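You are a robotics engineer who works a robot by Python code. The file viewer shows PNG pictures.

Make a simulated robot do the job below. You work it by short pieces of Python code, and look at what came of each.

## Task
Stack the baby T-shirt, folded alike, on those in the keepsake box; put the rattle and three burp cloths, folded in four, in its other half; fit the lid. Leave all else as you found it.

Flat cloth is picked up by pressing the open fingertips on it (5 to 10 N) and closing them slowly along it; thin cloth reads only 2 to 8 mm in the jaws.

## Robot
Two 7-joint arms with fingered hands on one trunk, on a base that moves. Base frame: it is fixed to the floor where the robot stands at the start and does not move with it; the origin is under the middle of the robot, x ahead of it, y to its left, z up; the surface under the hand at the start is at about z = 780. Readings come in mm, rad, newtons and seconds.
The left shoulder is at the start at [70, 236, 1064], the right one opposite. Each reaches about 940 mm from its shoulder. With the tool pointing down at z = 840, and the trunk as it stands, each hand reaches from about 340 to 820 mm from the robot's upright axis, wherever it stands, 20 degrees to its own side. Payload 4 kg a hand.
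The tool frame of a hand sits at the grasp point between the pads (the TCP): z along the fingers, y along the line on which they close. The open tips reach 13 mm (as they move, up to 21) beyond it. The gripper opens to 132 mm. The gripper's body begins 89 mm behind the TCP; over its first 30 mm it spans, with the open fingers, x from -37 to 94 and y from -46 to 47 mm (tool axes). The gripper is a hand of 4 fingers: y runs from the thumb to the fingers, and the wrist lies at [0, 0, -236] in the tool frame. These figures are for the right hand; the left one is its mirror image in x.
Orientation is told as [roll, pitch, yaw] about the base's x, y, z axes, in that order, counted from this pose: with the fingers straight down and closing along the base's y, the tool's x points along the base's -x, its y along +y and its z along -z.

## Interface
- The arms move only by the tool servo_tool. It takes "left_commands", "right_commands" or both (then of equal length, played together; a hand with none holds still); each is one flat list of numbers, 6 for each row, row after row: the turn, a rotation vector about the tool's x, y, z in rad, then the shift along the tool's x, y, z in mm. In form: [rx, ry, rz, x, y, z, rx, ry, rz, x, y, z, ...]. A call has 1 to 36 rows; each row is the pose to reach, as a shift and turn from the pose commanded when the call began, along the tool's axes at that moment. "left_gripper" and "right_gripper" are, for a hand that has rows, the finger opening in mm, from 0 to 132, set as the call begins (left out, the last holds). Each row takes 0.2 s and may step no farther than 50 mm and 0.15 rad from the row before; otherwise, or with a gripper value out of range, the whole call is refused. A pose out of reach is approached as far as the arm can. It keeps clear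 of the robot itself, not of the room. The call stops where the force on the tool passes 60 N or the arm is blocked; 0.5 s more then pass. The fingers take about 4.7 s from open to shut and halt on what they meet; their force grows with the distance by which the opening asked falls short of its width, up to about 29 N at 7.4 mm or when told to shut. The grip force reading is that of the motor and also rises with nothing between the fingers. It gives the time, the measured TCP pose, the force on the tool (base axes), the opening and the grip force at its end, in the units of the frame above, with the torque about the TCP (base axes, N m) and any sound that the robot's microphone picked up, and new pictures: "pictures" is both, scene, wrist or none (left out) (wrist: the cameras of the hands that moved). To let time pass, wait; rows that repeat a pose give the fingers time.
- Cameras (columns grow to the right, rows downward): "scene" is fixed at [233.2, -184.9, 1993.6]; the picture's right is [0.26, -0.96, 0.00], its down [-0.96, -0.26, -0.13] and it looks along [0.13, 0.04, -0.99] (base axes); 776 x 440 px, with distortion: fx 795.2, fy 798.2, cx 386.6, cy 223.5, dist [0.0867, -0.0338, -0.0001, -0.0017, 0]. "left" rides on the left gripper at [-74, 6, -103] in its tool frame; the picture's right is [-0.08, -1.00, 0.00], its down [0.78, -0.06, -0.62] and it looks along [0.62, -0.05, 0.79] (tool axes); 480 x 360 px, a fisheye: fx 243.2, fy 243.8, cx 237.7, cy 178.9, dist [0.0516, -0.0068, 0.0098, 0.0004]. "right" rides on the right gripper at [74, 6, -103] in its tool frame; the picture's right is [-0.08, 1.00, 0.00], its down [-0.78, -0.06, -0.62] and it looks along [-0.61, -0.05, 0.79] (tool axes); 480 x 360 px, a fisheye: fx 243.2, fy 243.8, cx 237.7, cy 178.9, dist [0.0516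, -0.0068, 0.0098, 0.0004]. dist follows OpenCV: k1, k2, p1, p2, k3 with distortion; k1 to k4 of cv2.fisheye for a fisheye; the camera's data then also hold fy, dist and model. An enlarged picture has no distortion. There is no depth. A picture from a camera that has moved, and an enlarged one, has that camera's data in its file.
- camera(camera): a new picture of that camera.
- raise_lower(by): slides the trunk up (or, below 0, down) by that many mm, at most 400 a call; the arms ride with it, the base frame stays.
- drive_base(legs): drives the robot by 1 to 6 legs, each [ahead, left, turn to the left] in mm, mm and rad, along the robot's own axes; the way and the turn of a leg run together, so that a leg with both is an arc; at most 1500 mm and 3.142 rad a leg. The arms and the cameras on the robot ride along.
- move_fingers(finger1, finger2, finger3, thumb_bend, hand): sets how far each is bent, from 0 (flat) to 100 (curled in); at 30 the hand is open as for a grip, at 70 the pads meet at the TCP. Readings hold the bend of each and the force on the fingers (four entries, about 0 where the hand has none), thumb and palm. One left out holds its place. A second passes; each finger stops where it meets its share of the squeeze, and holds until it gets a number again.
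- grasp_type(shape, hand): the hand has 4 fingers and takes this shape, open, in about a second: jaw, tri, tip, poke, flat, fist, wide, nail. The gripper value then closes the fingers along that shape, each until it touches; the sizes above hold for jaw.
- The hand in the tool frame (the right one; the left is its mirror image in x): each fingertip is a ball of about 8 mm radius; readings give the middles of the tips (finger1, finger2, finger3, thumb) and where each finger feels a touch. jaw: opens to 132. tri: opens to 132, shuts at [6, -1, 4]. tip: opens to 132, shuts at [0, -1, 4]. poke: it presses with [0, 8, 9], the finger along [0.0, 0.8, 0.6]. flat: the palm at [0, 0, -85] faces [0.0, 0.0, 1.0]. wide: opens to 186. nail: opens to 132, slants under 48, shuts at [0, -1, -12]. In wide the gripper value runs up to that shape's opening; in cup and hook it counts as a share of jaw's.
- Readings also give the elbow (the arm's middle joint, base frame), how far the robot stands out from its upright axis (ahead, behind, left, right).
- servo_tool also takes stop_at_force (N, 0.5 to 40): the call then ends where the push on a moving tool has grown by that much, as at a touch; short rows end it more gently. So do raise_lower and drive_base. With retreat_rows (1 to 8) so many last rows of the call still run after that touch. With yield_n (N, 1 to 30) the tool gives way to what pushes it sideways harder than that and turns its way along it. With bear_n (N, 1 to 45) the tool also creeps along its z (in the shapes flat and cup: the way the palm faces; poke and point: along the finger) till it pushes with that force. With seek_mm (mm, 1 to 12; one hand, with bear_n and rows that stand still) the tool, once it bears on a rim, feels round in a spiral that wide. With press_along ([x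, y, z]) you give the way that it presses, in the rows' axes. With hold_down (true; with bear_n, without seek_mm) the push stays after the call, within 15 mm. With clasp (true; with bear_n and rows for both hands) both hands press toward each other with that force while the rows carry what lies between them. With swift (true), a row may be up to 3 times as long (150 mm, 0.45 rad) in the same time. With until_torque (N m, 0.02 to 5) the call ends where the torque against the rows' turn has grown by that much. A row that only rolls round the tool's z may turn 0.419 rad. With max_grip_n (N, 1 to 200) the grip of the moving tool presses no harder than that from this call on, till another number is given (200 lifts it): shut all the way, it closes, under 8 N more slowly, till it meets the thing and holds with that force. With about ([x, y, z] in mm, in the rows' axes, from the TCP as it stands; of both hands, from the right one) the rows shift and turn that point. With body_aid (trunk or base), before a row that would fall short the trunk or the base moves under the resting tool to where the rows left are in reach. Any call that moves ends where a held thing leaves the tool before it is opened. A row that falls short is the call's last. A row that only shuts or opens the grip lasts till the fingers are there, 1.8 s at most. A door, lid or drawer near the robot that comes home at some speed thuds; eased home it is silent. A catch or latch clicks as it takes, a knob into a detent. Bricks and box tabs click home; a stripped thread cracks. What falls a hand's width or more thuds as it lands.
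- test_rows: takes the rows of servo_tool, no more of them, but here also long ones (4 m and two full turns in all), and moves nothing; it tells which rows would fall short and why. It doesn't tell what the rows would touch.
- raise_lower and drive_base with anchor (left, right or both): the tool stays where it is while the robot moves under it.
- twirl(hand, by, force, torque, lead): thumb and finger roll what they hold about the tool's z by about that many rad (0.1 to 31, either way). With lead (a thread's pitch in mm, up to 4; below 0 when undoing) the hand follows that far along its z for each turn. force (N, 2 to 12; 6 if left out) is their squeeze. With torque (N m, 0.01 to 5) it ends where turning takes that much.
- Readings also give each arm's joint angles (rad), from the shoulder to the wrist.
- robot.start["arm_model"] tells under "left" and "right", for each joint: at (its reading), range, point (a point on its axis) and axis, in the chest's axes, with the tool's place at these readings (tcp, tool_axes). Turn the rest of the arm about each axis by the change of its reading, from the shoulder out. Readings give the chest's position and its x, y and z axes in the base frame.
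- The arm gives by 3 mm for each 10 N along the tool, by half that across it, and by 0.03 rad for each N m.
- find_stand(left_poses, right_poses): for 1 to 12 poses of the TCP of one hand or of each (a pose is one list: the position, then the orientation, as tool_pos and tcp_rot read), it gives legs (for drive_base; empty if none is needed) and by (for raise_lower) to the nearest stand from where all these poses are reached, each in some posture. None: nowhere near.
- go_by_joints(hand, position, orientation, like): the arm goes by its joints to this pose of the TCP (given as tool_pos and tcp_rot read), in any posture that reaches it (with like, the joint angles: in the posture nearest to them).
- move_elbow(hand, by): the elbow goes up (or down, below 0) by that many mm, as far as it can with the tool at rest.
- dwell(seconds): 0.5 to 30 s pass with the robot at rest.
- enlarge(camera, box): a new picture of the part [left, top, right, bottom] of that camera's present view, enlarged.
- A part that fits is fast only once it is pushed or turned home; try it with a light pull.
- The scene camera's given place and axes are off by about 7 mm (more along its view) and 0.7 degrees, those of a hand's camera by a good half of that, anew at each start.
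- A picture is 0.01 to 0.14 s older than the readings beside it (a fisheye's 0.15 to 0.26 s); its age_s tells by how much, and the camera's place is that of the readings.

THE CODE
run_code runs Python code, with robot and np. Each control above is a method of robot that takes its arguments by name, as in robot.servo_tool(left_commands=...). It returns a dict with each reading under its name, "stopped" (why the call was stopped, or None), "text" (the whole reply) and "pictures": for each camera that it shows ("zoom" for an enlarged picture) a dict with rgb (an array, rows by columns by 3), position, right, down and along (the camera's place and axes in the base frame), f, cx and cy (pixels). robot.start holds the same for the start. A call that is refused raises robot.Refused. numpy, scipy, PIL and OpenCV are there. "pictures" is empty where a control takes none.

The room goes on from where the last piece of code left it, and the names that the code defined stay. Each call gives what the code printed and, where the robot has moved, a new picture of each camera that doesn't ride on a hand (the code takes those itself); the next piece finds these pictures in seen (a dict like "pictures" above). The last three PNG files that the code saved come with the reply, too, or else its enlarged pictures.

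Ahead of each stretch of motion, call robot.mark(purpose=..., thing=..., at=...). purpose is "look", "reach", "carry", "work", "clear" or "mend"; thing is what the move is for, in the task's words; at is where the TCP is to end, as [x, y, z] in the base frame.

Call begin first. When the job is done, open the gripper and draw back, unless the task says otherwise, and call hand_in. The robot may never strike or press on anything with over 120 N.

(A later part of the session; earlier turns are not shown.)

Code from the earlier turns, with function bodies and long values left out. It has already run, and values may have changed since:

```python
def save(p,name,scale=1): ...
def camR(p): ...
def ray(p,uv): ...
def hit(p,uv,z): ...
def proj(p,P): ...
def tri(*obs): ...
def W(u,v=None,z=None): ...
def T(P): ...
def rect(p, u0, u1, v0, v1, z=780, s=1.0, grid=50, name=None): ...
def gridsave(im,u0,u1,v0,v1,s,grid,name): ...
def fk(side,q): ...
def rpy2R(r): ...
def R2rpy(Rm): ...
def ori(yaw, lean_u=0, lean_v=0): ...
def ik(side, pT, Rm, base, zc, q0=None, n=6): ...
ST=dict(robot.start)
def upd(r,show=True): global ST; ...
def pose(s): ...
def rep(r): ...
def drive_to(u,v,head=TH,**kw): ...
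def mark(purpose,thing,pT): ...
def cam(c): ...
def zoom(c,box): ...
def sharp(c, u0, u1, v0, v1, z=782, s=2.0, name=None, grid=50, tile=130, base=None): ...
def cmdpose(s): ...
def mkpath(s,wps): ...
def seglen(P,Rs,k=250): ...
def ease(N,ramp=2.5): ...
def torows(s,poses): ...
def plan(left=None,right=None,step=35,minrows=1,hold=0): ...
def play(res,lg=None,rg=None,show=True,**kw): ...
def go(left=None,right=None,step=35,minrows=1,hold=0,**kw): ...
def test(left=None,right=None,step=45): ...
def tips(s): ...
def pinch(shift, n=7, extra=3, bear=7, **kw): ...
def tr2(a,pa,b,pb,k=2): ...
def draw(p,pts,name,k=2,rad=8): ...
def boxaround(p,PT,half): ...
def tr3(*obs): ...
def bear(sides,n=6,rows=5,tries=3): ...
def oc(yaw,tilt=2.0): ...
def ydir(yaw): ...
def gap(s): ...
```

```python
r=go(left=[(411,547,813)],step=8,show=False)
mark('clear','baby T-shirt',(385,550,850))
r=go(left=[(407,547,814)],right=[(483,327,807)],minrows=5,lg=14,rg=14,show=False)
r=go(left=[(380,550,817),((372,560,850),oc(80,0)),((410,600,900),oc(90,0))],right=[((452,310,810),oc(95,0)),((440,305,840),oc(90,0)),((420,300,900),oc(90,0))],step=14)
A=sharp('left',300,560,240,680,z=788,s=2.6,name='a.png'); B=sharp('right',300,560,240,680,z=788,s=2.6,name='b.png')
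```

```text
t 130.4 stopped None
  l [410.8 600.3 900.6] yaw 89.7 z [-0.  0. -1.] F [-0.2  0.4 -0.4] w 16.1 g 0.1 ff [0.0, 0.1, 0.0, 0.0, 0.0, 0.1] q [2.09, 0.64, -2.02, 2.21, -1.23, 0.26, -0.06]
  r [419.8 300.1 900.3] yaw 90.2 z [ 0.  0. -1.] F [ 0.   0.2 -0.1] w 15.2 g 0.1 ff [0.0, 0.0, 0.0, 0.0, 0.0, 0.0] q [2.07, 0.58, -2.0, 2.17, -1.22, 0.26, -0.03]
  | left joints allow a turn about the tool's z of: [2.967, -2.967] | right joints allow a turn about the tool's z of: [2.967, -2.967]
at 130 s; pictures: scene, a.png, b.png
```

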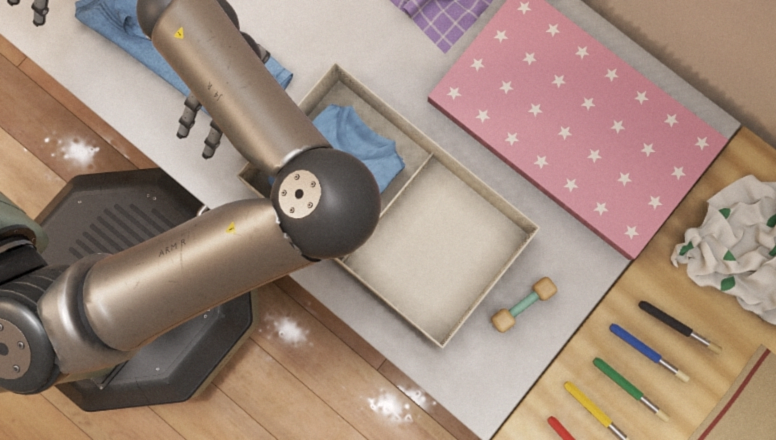

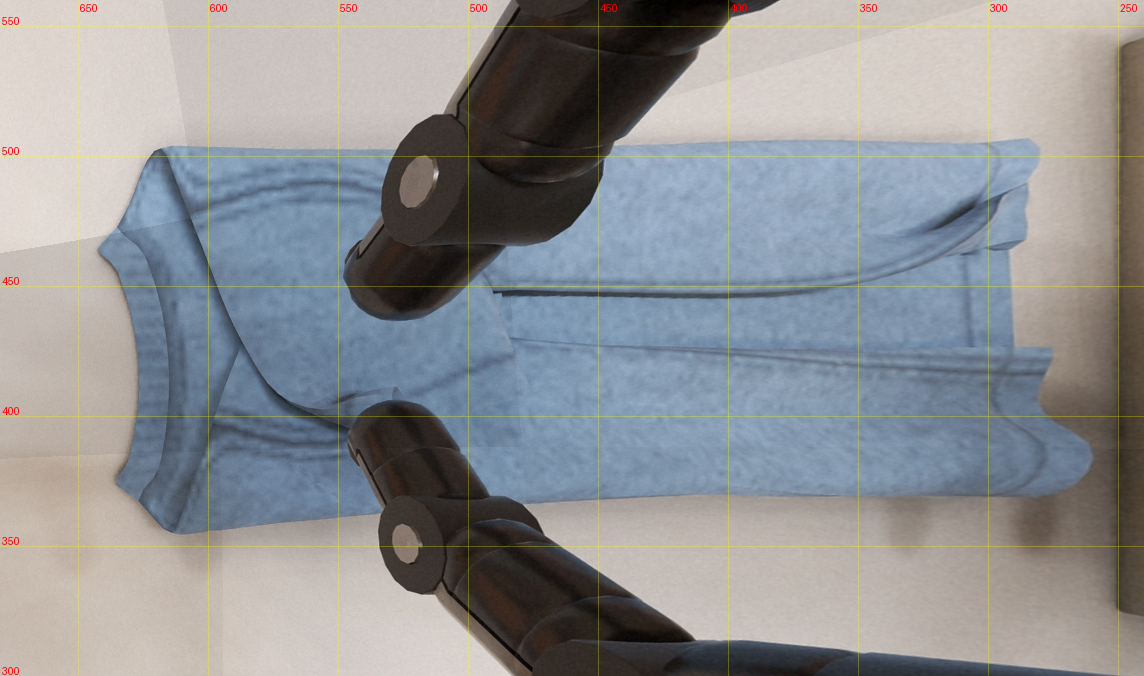

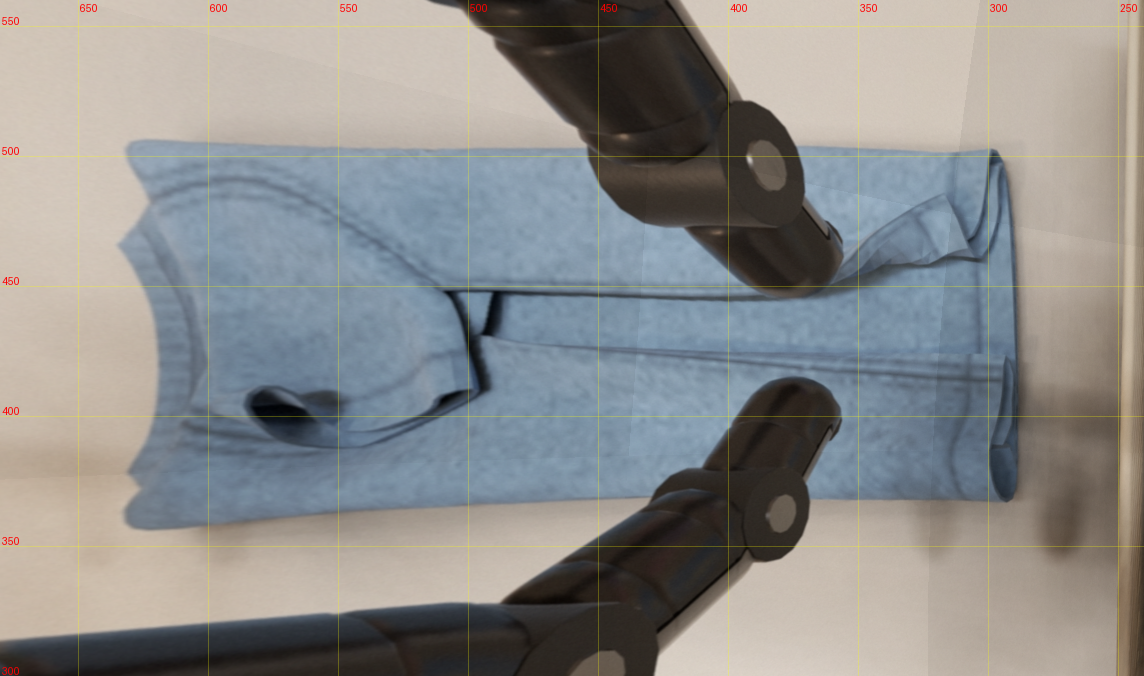

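```python
pr=B['p']; save(pr,'a.png',2)
def toolplane(p,s,uv,x):
    P,Rm=pose(s); o=Rm.T@(p['position']-P); d=ray(p,uv)@Rm
    return o+d*((x-o[0])/d[:,0])[:,None]
C=sharp('scene',290,570,200,420,z=788,s=4,name='b.png',tile=70,grid=20)
print(ST['right_fingertips'],ST['right_gripper_width'])
print('box wall, left cam',T(hit(A['p'],proj(A['p'],W(250,250,788)),782)))
```

```text
[[23.5, 102.5, -12.3], [0.7, 16.2, 5.2], [-23.1, 103.0, -12.0], [0.5, -16.5, 3.2]] 15.2
box wall, left cam [245.67 238.26 782.  ]
at 130 s; pictures: a.png, b.png
```

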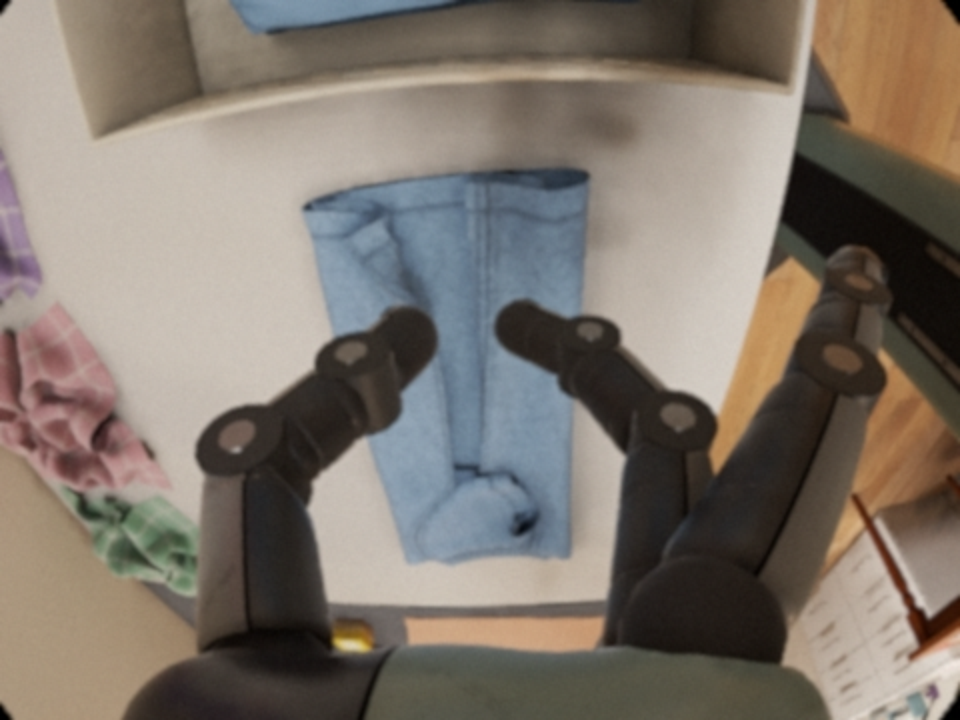

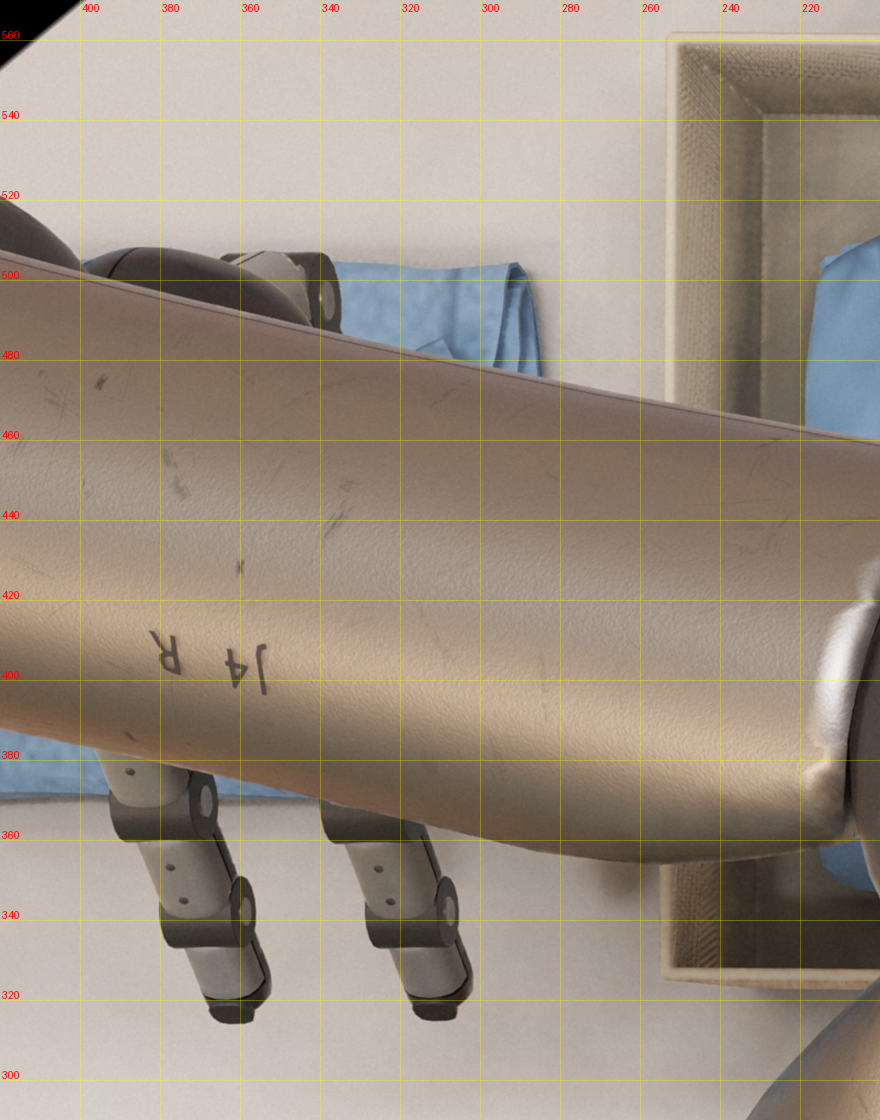

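```python
print('thumb hubs',toolplane(pr,'right',np.array([(350,353),(238,433),(197,445),(200,640)])/2,11))
print('finger hubs',toolplane(pr,'right',np.array([(590,330),(677,416),(715,425)])/2,10))
print('idle',toolplane(pr,'right',np.array([(858,280),(838,357),(700,600)])/2,33))
print('rim',T(hit(pr,np.array([(95,138),(793,90),(500,78)])/2,861)))
test(left=[((500,480,900),ori(45,8)),((486,322,850),ori(0,12)),(486,322,797),(486,470,900),(486,610,815)],right=[((385,300,900),ori(45,-3)),((385,320,850),ori(0,-6)),(385,320,797),(385,470,900),(385,610,815)])
```

```text
thumb hubs [[ 11.   -27.38 -15.85]
 [ 11.   -46.58 -40.17]
 [ 11.   -55.22 -43.42]
 [ 11.   -38.6  -82.31]]
finger hubs [[ 10.    27.66 -11.34]
 [ 10.    39.21 -40.54]
 [ 10.    45.94 -43.74]]
idle [[ 33.    78.69 -31.09]
 [ 33.    57.54 -53.68]
 [ 33.    23.08 -85.63]]
rim [[540.79 235.04 861.  ]
 [319.01 240.29 861.  ]
 [408.42 239.96 861.  ]]
every row is in reach
left fingertips at the last pose, as now bent (base frame): [[756.0, 443.0, 822.0], [698.0, 375.0, 810.0], [715.0, 461.0, 832.0], [685.0, 344.0, 812.0]]
right fingertips at the last pose, as now bent (base frame): [[621.0, 504.0, 824.0], [608.0, 415.0, 810.0], [663.0, 486.0, 829.0], [594.0, 385.0, 812.0]]
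at 130 s; pictures: scene
```

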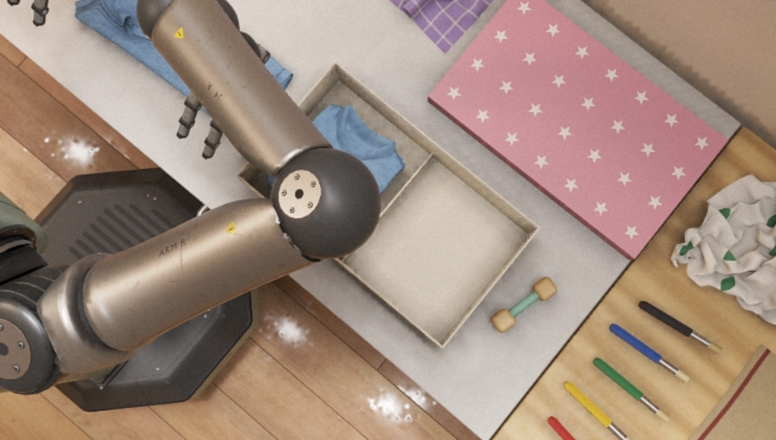

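```python
mark('reach','baby T-shirt',(484,321,822))
r=go(left=[((490,480,905),ori(50,7,0)),((486,345,880),ori(8,12,-2)),((485,321,826),ori(0,12,-2))],right=[((392,305,900),ori(50,-3,0)),((387,318,875),ori(8,-6,-2)),((387,321,826),ori(0,-6,-2))],step=32,lg=28,rg=28)
A=sharp('left',340,560,240,420,z=787,s=4,name='a.png',grid=20); B=sharp('right',340,560,240,420,z=787,s=4,name='b.png',grid=20)
```

```text
t 134.7 stopped None
  l [485.7 320.7 824.9] yaw 0.0 z [-0.2   0.04 -0.98] F [ 0.1  0.5 -0.6] w 28.4 g 0.1 ff [0.0, 0.0, 0.1, 0.0, 0.0, 0.1] q [1.87, -0.34, -2.22, 1.11, -1.05, 0.77, -1.65]
  r [387.5 321.1 825.7] yaw -0.2 z [ 0.1   0.03 -0.99] F [-0.2  0.2  0.1] w 26.4 g 0.1 ff [0.0, 0.0, 0.0, 0.1, 0.1, 0.0] q [1.86, 0.54, -1.99, 2.3, -1.19, -0.1, 1.71]
  | left joints allow a turn about the tool's z of: [0.873, -4.887] | right joints allow a turn about the tool's z of: [1.222, -4.712]
at 135 s; pictures: scene, a.png, b.png
```

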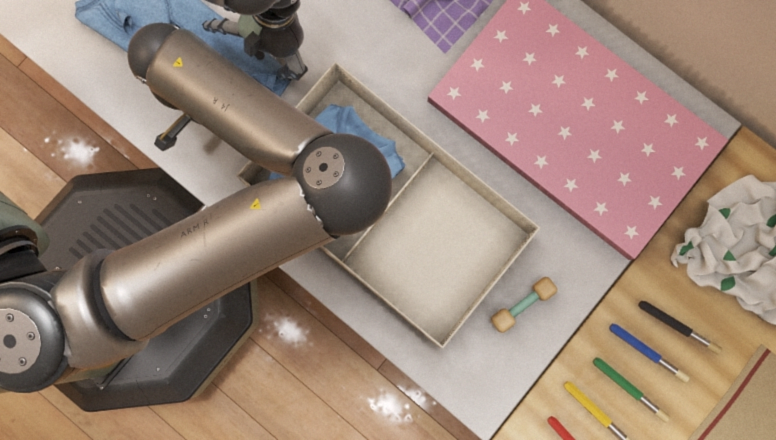

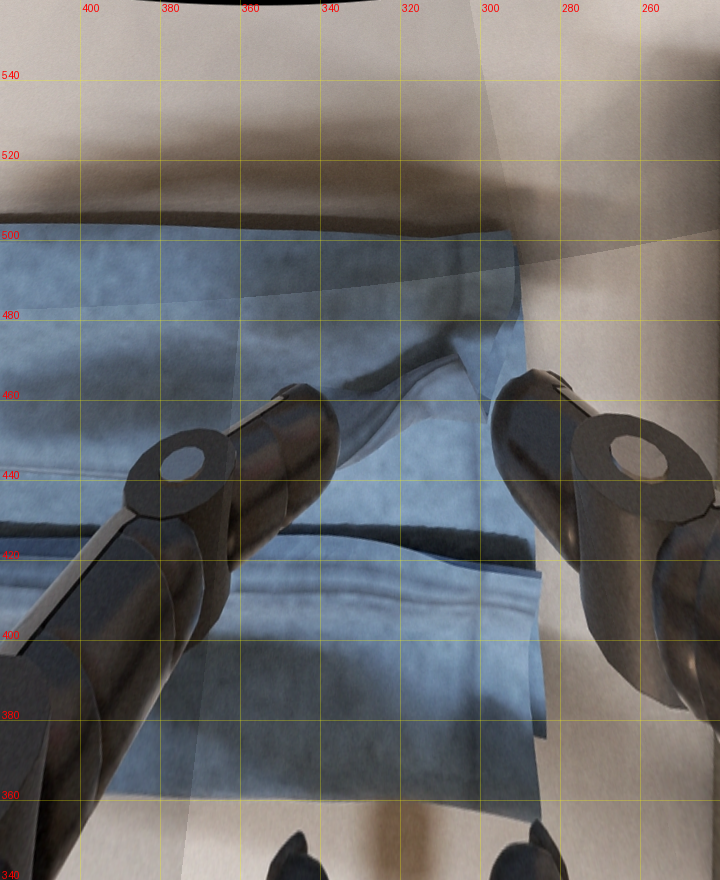

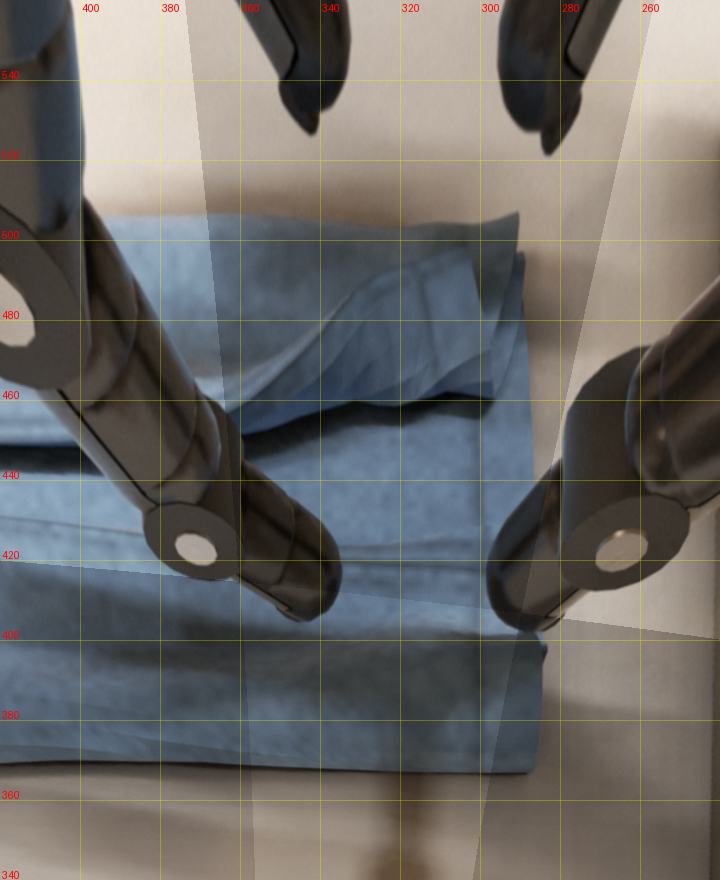

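```python
r=go(left=[(485,324,799)],right=[(387,319,798)],step=12,lg=32,rg=32,show=False)
r=bear(['left','right'],8)
print(tips('left'),tips('right'))
mark('work','baby T-shirt',(485,338,796))
r=pinch({'left':(0,14),'right':(0,14)},n=6,extra=3,bear=8)
print(tips('left'),tips('right'),gap('left'),gap('right'))
save(zoom('left',[140,60,340,260]),'a.png',1.5); save(zoom('right',[140,60,340,260]),'b.png',1.5)
```

```text
t 138.2 stopped None
  l [484.7 324.5 793.8] yaw 0.1 z [-0.2   0.03 -0.98] F [0.5 0.1 8.8] w 32.8 g 0.1 ff [0.0, 0.0, 0.0, 0.0, 0.1, 0.0] q [1.78, -0.33, -2.2, 1.07, -1.08, 0.68, -1.7]
  r [387.1 318.9 796.4] yaw -0.1 z [ 0.11  0.03 -0.99] F [-0.5 -1.3  8.6] w 22.7 g 1.0 ff [0.0, 0.1, 0.0, 0.1, 0.0, 0.0] q [1.79, 0.53, -2.03, 2.26, -1.17, -0.18, 1.68]
  | left joints allow a turn about the tool's z of: [1.047, -4.887] | right joints allow a turn about the tool's z of: [1.396, -4.712]
[[509.32 426.59 803.78]
 [483.43 348.56 789.52]
 [464.36 426.68 813.57]
 [484.49 299.3  790.59]] [[362.93 414.16 802.56]
 [387.52 334.15 792.73]
 [409.63 413.54 806.96]
 [387.58 301.91 793.46]]
t 140.5 stopped None
  l [483.9 338.1 794. ] yaw 0.1 z [-0.2   0.04 -0.98] F [-0.3 -0.7  7.7] w 2.4 g 14.2 ff [0.0, 0.0, 0.1, 0.0, 0.0, 0.1] q [1.78, -0.29, -2.19, 1.13, -1.08, 0.66, -1.69]
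  r [386.9 332.7 796.2] yaw -0.1 z [ 0.11  0.03 -0.99] F [ 0.1 -2.2  9.1] w 10.1 g 13.4 ff [0.1, 0.0, 0.0, 0.1, 0.0, 0.0] q [1.78, 0.49, -2.01, 2.24, -1.18, -0.18, 1.71]
  | left joints allow a turn about the tool's z of: [1.571, -4.887] | right joints allow a turn about the tool's z of: [1.222, -4.712]
[[507.5  431.43 797.36]
 [483.4  345.62 789.78]
 [463.   432.31 807.37]
 [482.87 326.17 790.83]] [[364.33 414.11 793.06]
 [387.03 339.79 794.51]
 [410.28 410.11 796.78]
 [387.21 322.9  793.93]] 19.5 16.9
at 141 s; pictures: scene, a.png, b.png
```

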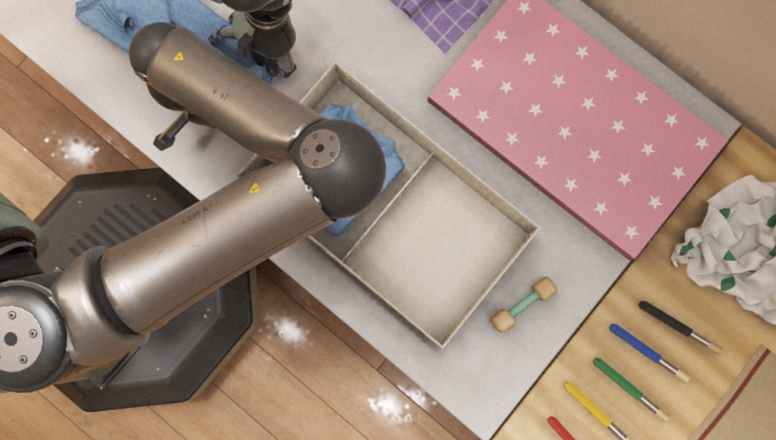

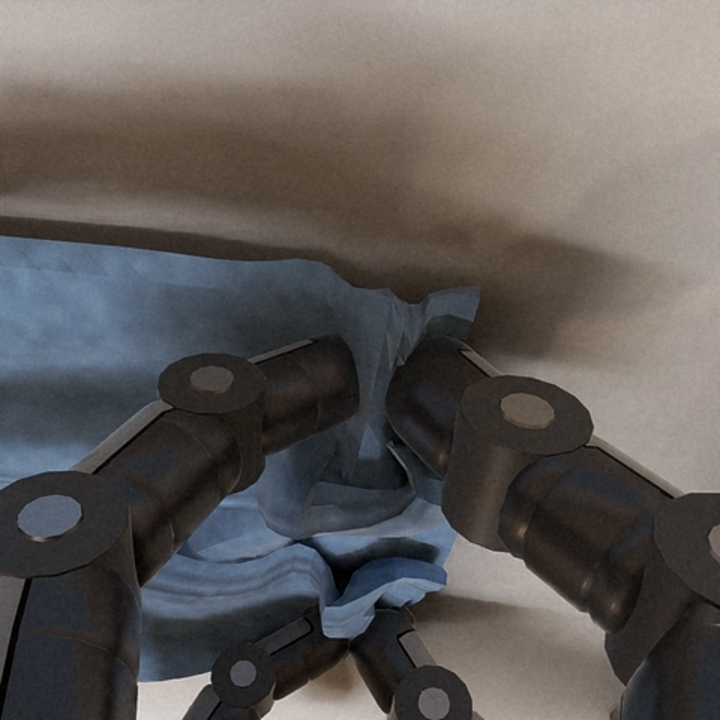

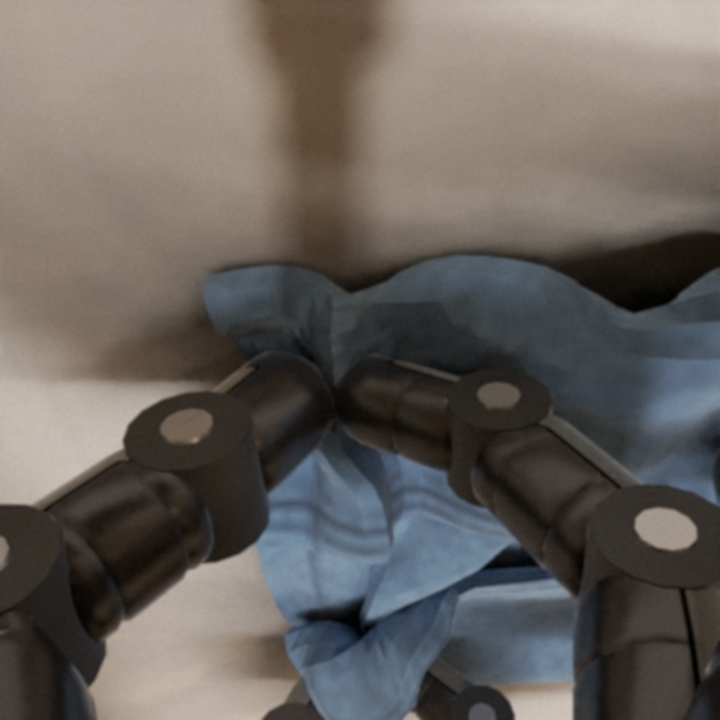

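```python
mark('work','baby T-shirt',(484,585,822))
r=go(left=[(484,340,806),(484,358,840)],right=[(387,334,808),(387,353,842)],step=10,minrows=5)
print(gap('left'),gap('right'))
save(cam('left'),'a.png',2); save(cam('right'),'b.png',2); save(zoom('scene',[170,0,360,130]),'c.png',1.5)
```

```text
t 143.1 stopped None
  l [484.1 358.8 839.1] yaw 0.0 z [-0.2   0.04 -0.98] F [-0.2  0.1 -0.6] w 2.4 g 14.3 ff [0.0, 0.0, 0.0, 0.0, 0.1, 0.0] q [1.88, -0.2, -2.13, 1.25, -1.13, 0.68, -1.69]
  r [387.  351.9 842. ] yaw -0.1 z [ 0.1   0.03 -0.99] F [ 0.1 -0.3 -0.2] w 9.9 g 13.5 ff [0.1, 0.0, 0.1, 0.0, 0.1, 0.0] q [1.86, 0.46, -1.92, 2.27, -1.23, -0.05, 1.78]
  | left joints allow a turn about the tool's z of: [1.745, -4.887] | right joints allow a turn about the tool's z of: [1.222, -4.887]
19.5 16.9
at 144 s; pictures: scene, a.png, b.png, c.png
```

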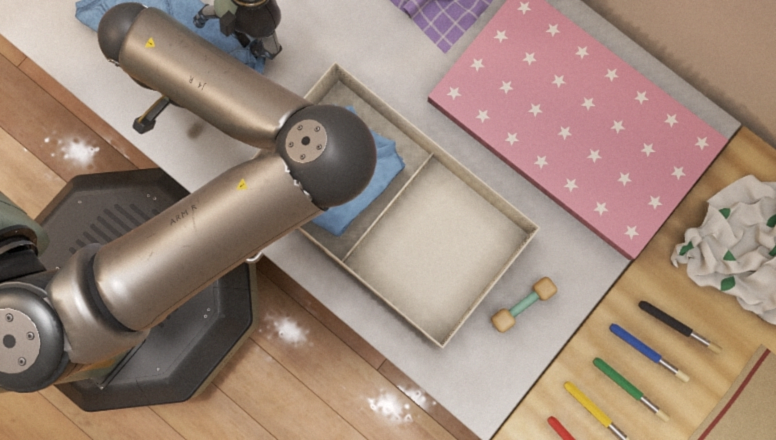

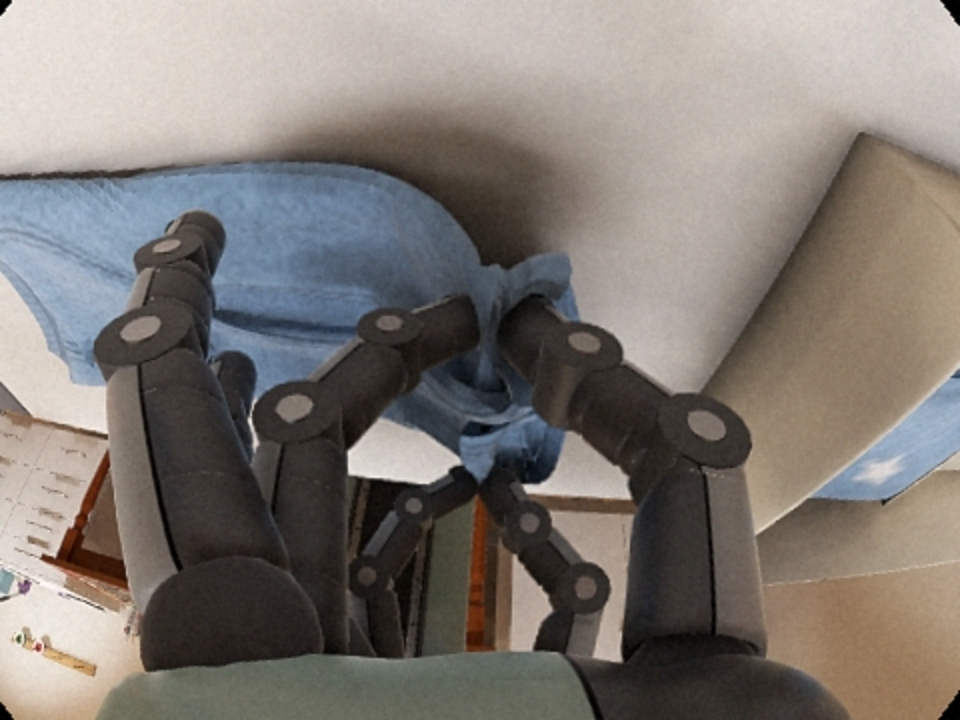

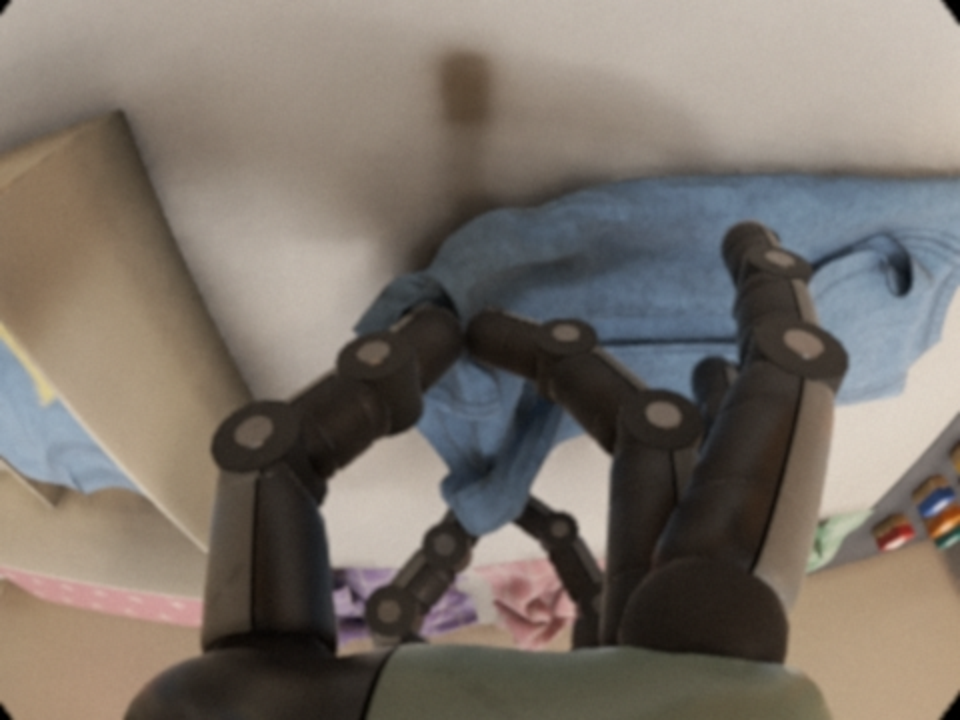

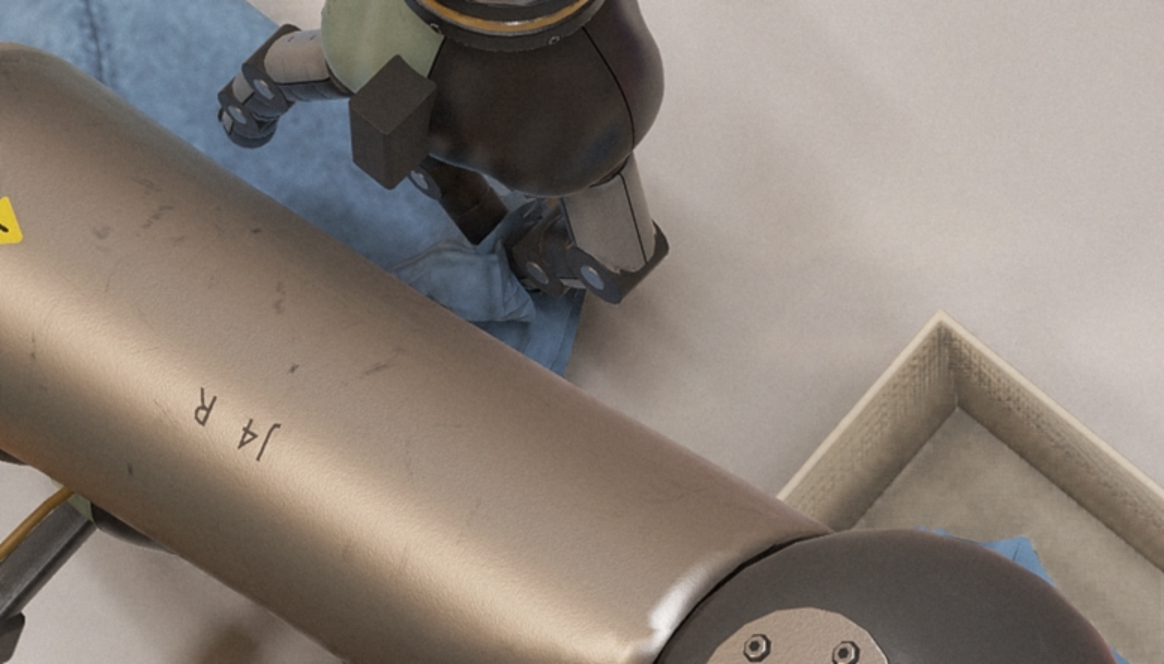

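```python
r=go(left=[((484,410,882),ori(0,12,0)),((483,468,895),ori(0,12,3)),((482,530,875),ori(0,12,7)),((481,568,832),ori(0,12,10))],
     right=[((387,408,886),ori(0,-6,0)),((385,468,899),ori(0,-6,3)),((383,534,878),ori(0,-6,7)),((382,574,834),ori(0,-6,10))],step=17)
print(gap('left'),gap('right'))
A=sharp('left',320,560,400,700,z=790,s=3.2,name='a.png',grid=20); B=sharp('right',320,560,400,700,z=790,s=3.2,name='b.png',grid=20); C=sharp('scene',320,560,400,700,z=790,s=3.2,name='c.png',grid=20,tile=70)
```

```text
t 152.3 stopped None
  l [480.8 567.4 831.7] yaw 1.0 z [-0.21 -0.17 -0.96] F [ 0.4  0.4 -0.5] w 2.4 g 14.0 ff [0.0, 0.0, 0.0, 0.0, 0.0, 0.0] q [1.92, 0.5, -2.18, 1.74, -1.0, 0.48, -1.91]
  r [382.4 576.7 833.7] yaw -0.4 z [ 0.11 -0.17 -0.98] F [-0.   0.1  0.2] w 9.7 g 14.4 ff [0.1, 0.0, 0.0, 0.1, 0.1, 0.0] q [1.87, -0.39, -1.9, 1.53, -1.34, 0.25, 1.88]
  | left joints allow a turn about the tool's z of: [1.222, -5.061] | right joints allow a turn about the tool's z of: [1.047, 0.0]
19.5 16.9
at 155 s; pictures: scene, a.png, b.png, c.png
```

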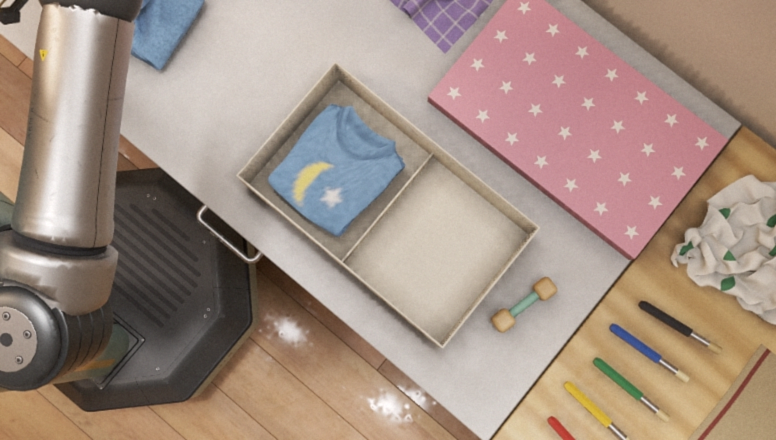

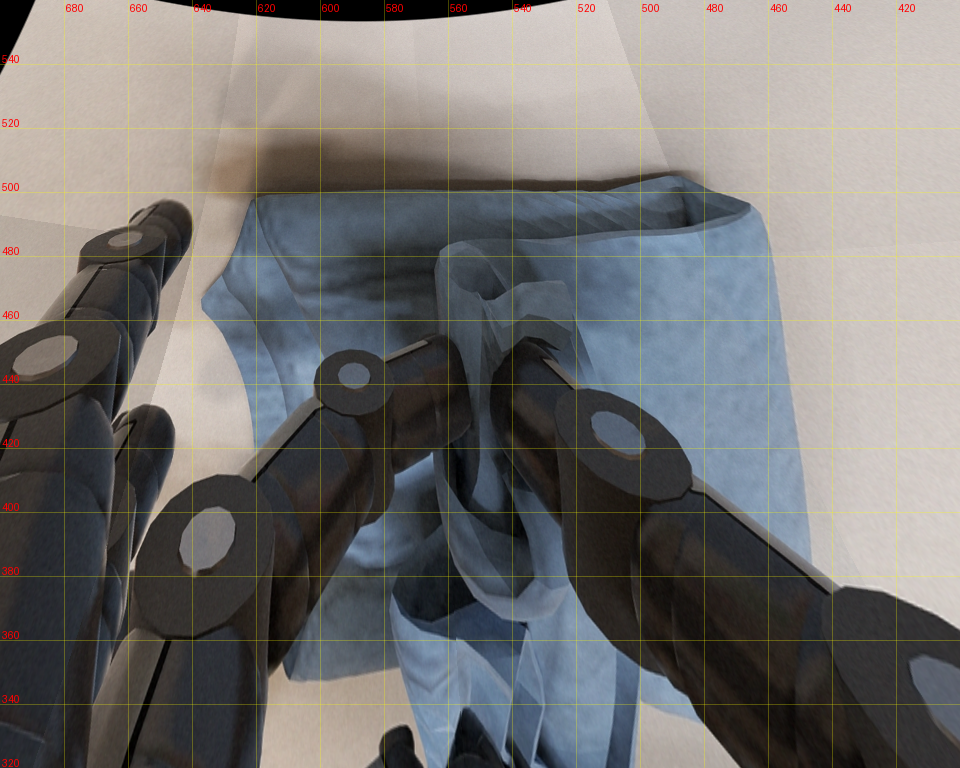

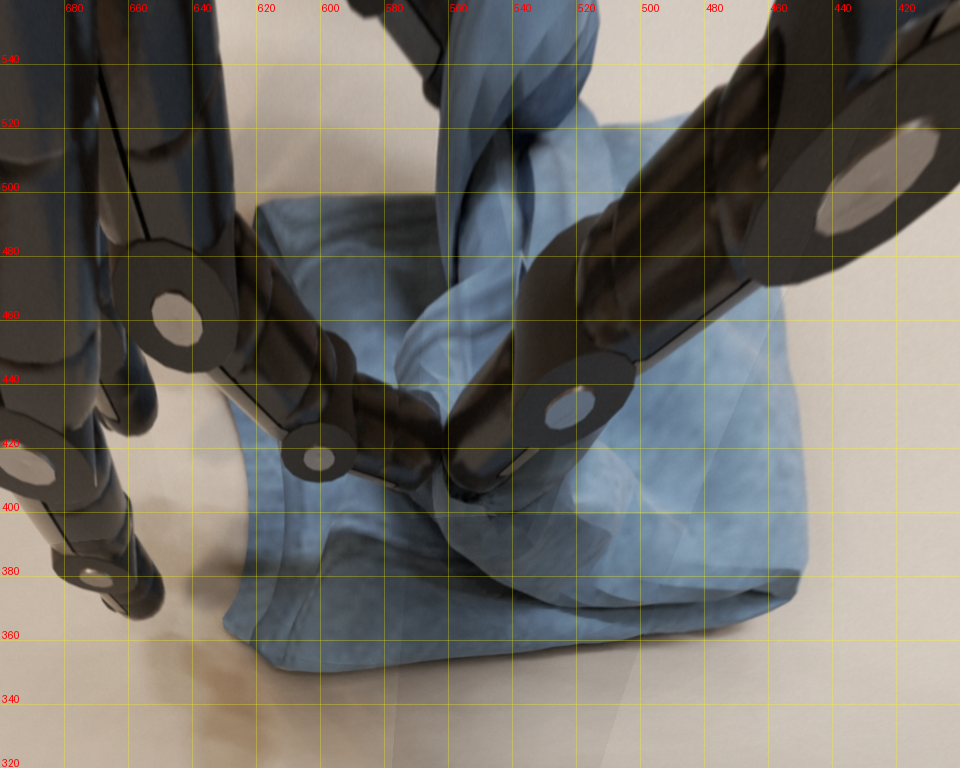

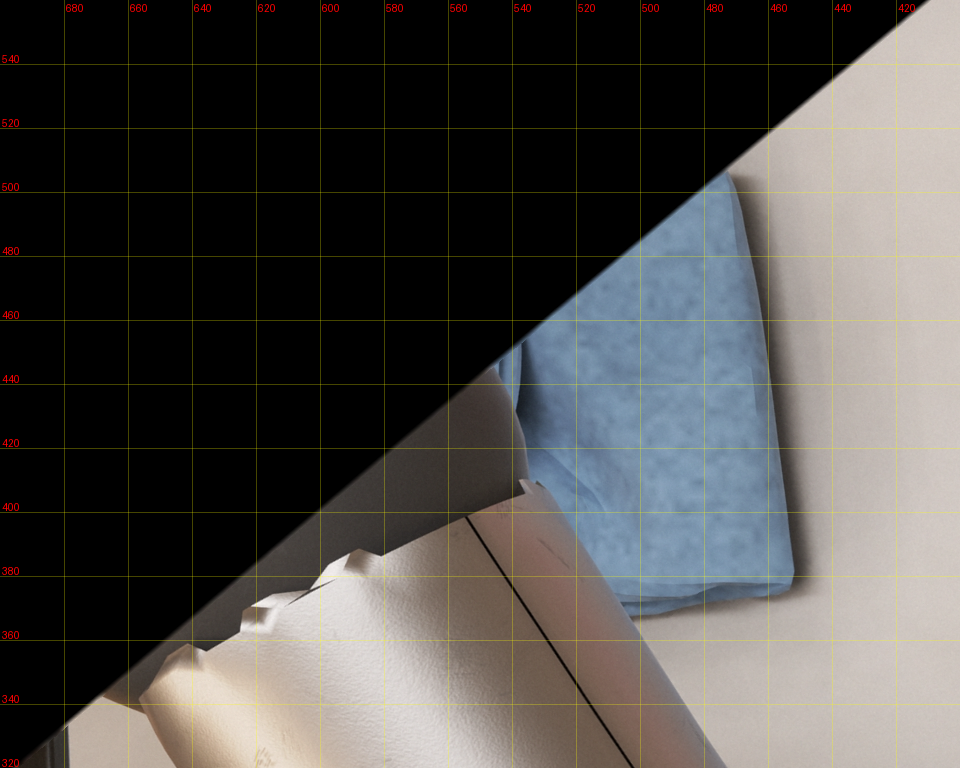

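```python
r=go(left=[((481,572,818),ori(0,12,6))],right=[((378,596,820),ori(0,-6,2))],step=10)
mark('clear','baby T-shirt',(481,620,860))
r=go(left=[(481,576,818)],right=[((378,600,820),ori(0,-6,0))],minrows=5,lg=14,rg=20)
print(gap('left'),gap('right'))
save(cam('left'),'a.png',2); save(cam('right'),'b.png',2)
```

```text
t 156.9 stopped None
  l [481.  572.3 818.1] yaw 0.9 z [-0.21 -0.1  -0.97] F [-0.1 -0.   0.2] w 2.4 g 13.9 ff [0.1, 0.0, 0.1, 0.0, 0.0, 0.1] q [1.91, 0.44, -2.2, 1.72, -1.02, 0.47, -1.89]
  r [377.7 593.8 819.8] yaw -0.1 z [ 0.1  -0.03 -0.99] F [ 0.1 -0.2  0. ] w 9.7 g 14.2 ff [0.0, 0.1, 0.0, 0.0, 0.0, 0.1] q [1.84, -0.32, -1.91, 1.61, -1.21, 0.15, 1.93]
  | left joints allow a turn about the tool's z of: [1.222, -5.061] | right joints allow a turn about the tool's z of: [1.047, -1.047]
t 158.3 stopped None
  l [481.4 575.7 818.6] yaw 0.9 z [-0.21 -0.1  -0.97] F [-0.2  0.  -0.1] w 14.3 g 0.2 ff [0.0, 0.0, 0.0, 0.0, 0.1, 0.0] q [1.91, 0.45, -2.2, 1.72, -1.03, 0.47, -1.9]
  r [378.3 600.2 819.6] yaw -0.2 z [ 0.11 -0.01 -0.99] F [0.1 0.3 0. ] w 20.7 g 0.1 ff [0.1, 0.0, 0.0, 0.0, 0.1, 0.1] q [1.83, -0.31, -1.9, 1.62, -1.2, 0.13, 1.93]
  | left joints allow a turn about the tool's z of: [1.222, -5.061] | right joints allow a turn about the tool's z of: [1.047, -1.222]
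32.5 37.9
at 158 s; pictures: scene, a.png, b.png
```

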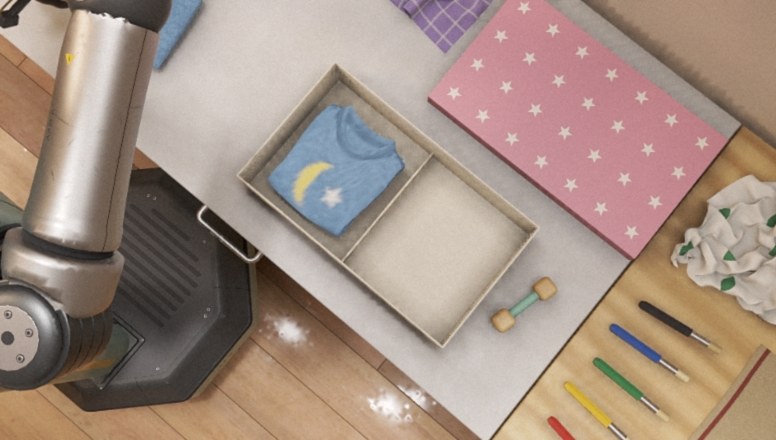

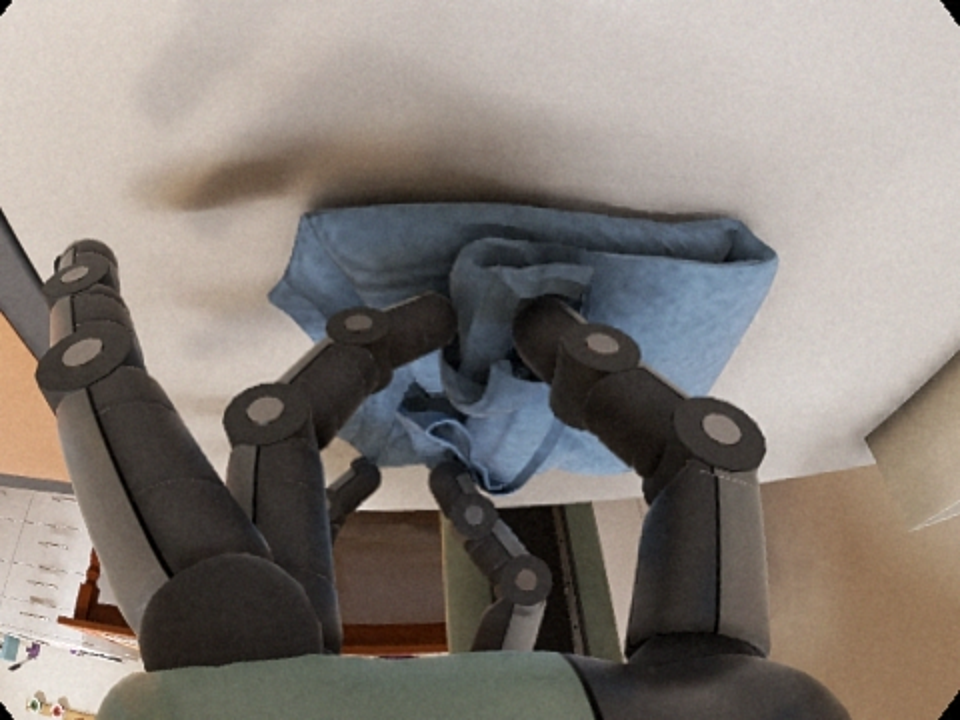

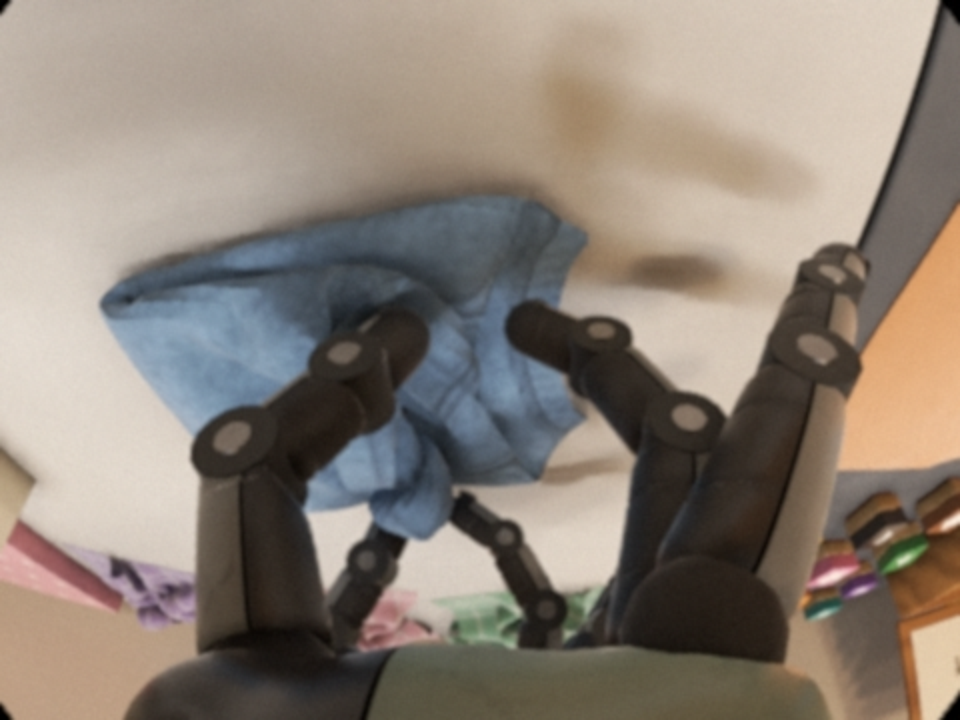

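```python
r=go(left=[((478,606,819),ori(0,12,3))],right=[((384,622,820),ori(0,-6,-4))],step=10)
save(cam('left'),'a.png',2); save(cam('right'),'b.png',2); C=sharp('scene',320,560,400,700,z=790,s=3.2,name='c.png',grid=20,tile=70)
```

```text
t 159.7 stopped None
  l [477.7 606.4 818.2] yaw 0.3 z [-0.21 -0.06 -0.98] F [ 0.4 -0.1 -0.2] w 14.3 g 0.1 ff [0.0, 0.1, 0.0, 0.1, 0.1, 0.0] q [1.91, 0.5, -2.2, 1.74, -1.1, 0.43, -1.95]
  r [383.6 621.9 819.9] yaw 0.3 z [ 0.1   0.07 -0.99] F [-0.2  0.4  0. ] w 20.7 g 0.0 ff [0.0, 0.0, 0.0, 0.1, 0.1, 0.0] q [1.81, -0.29, -1.89, 1.6, -1.14, 0.09, 1.91]
  | left joints allow a turn about the tool's z of: [1.222, -5.061] | right joints allow a turn about the tool's z of: [1.222, -1.222]
at 160 s; pictures: scene, a.png, b.png, c.png
```

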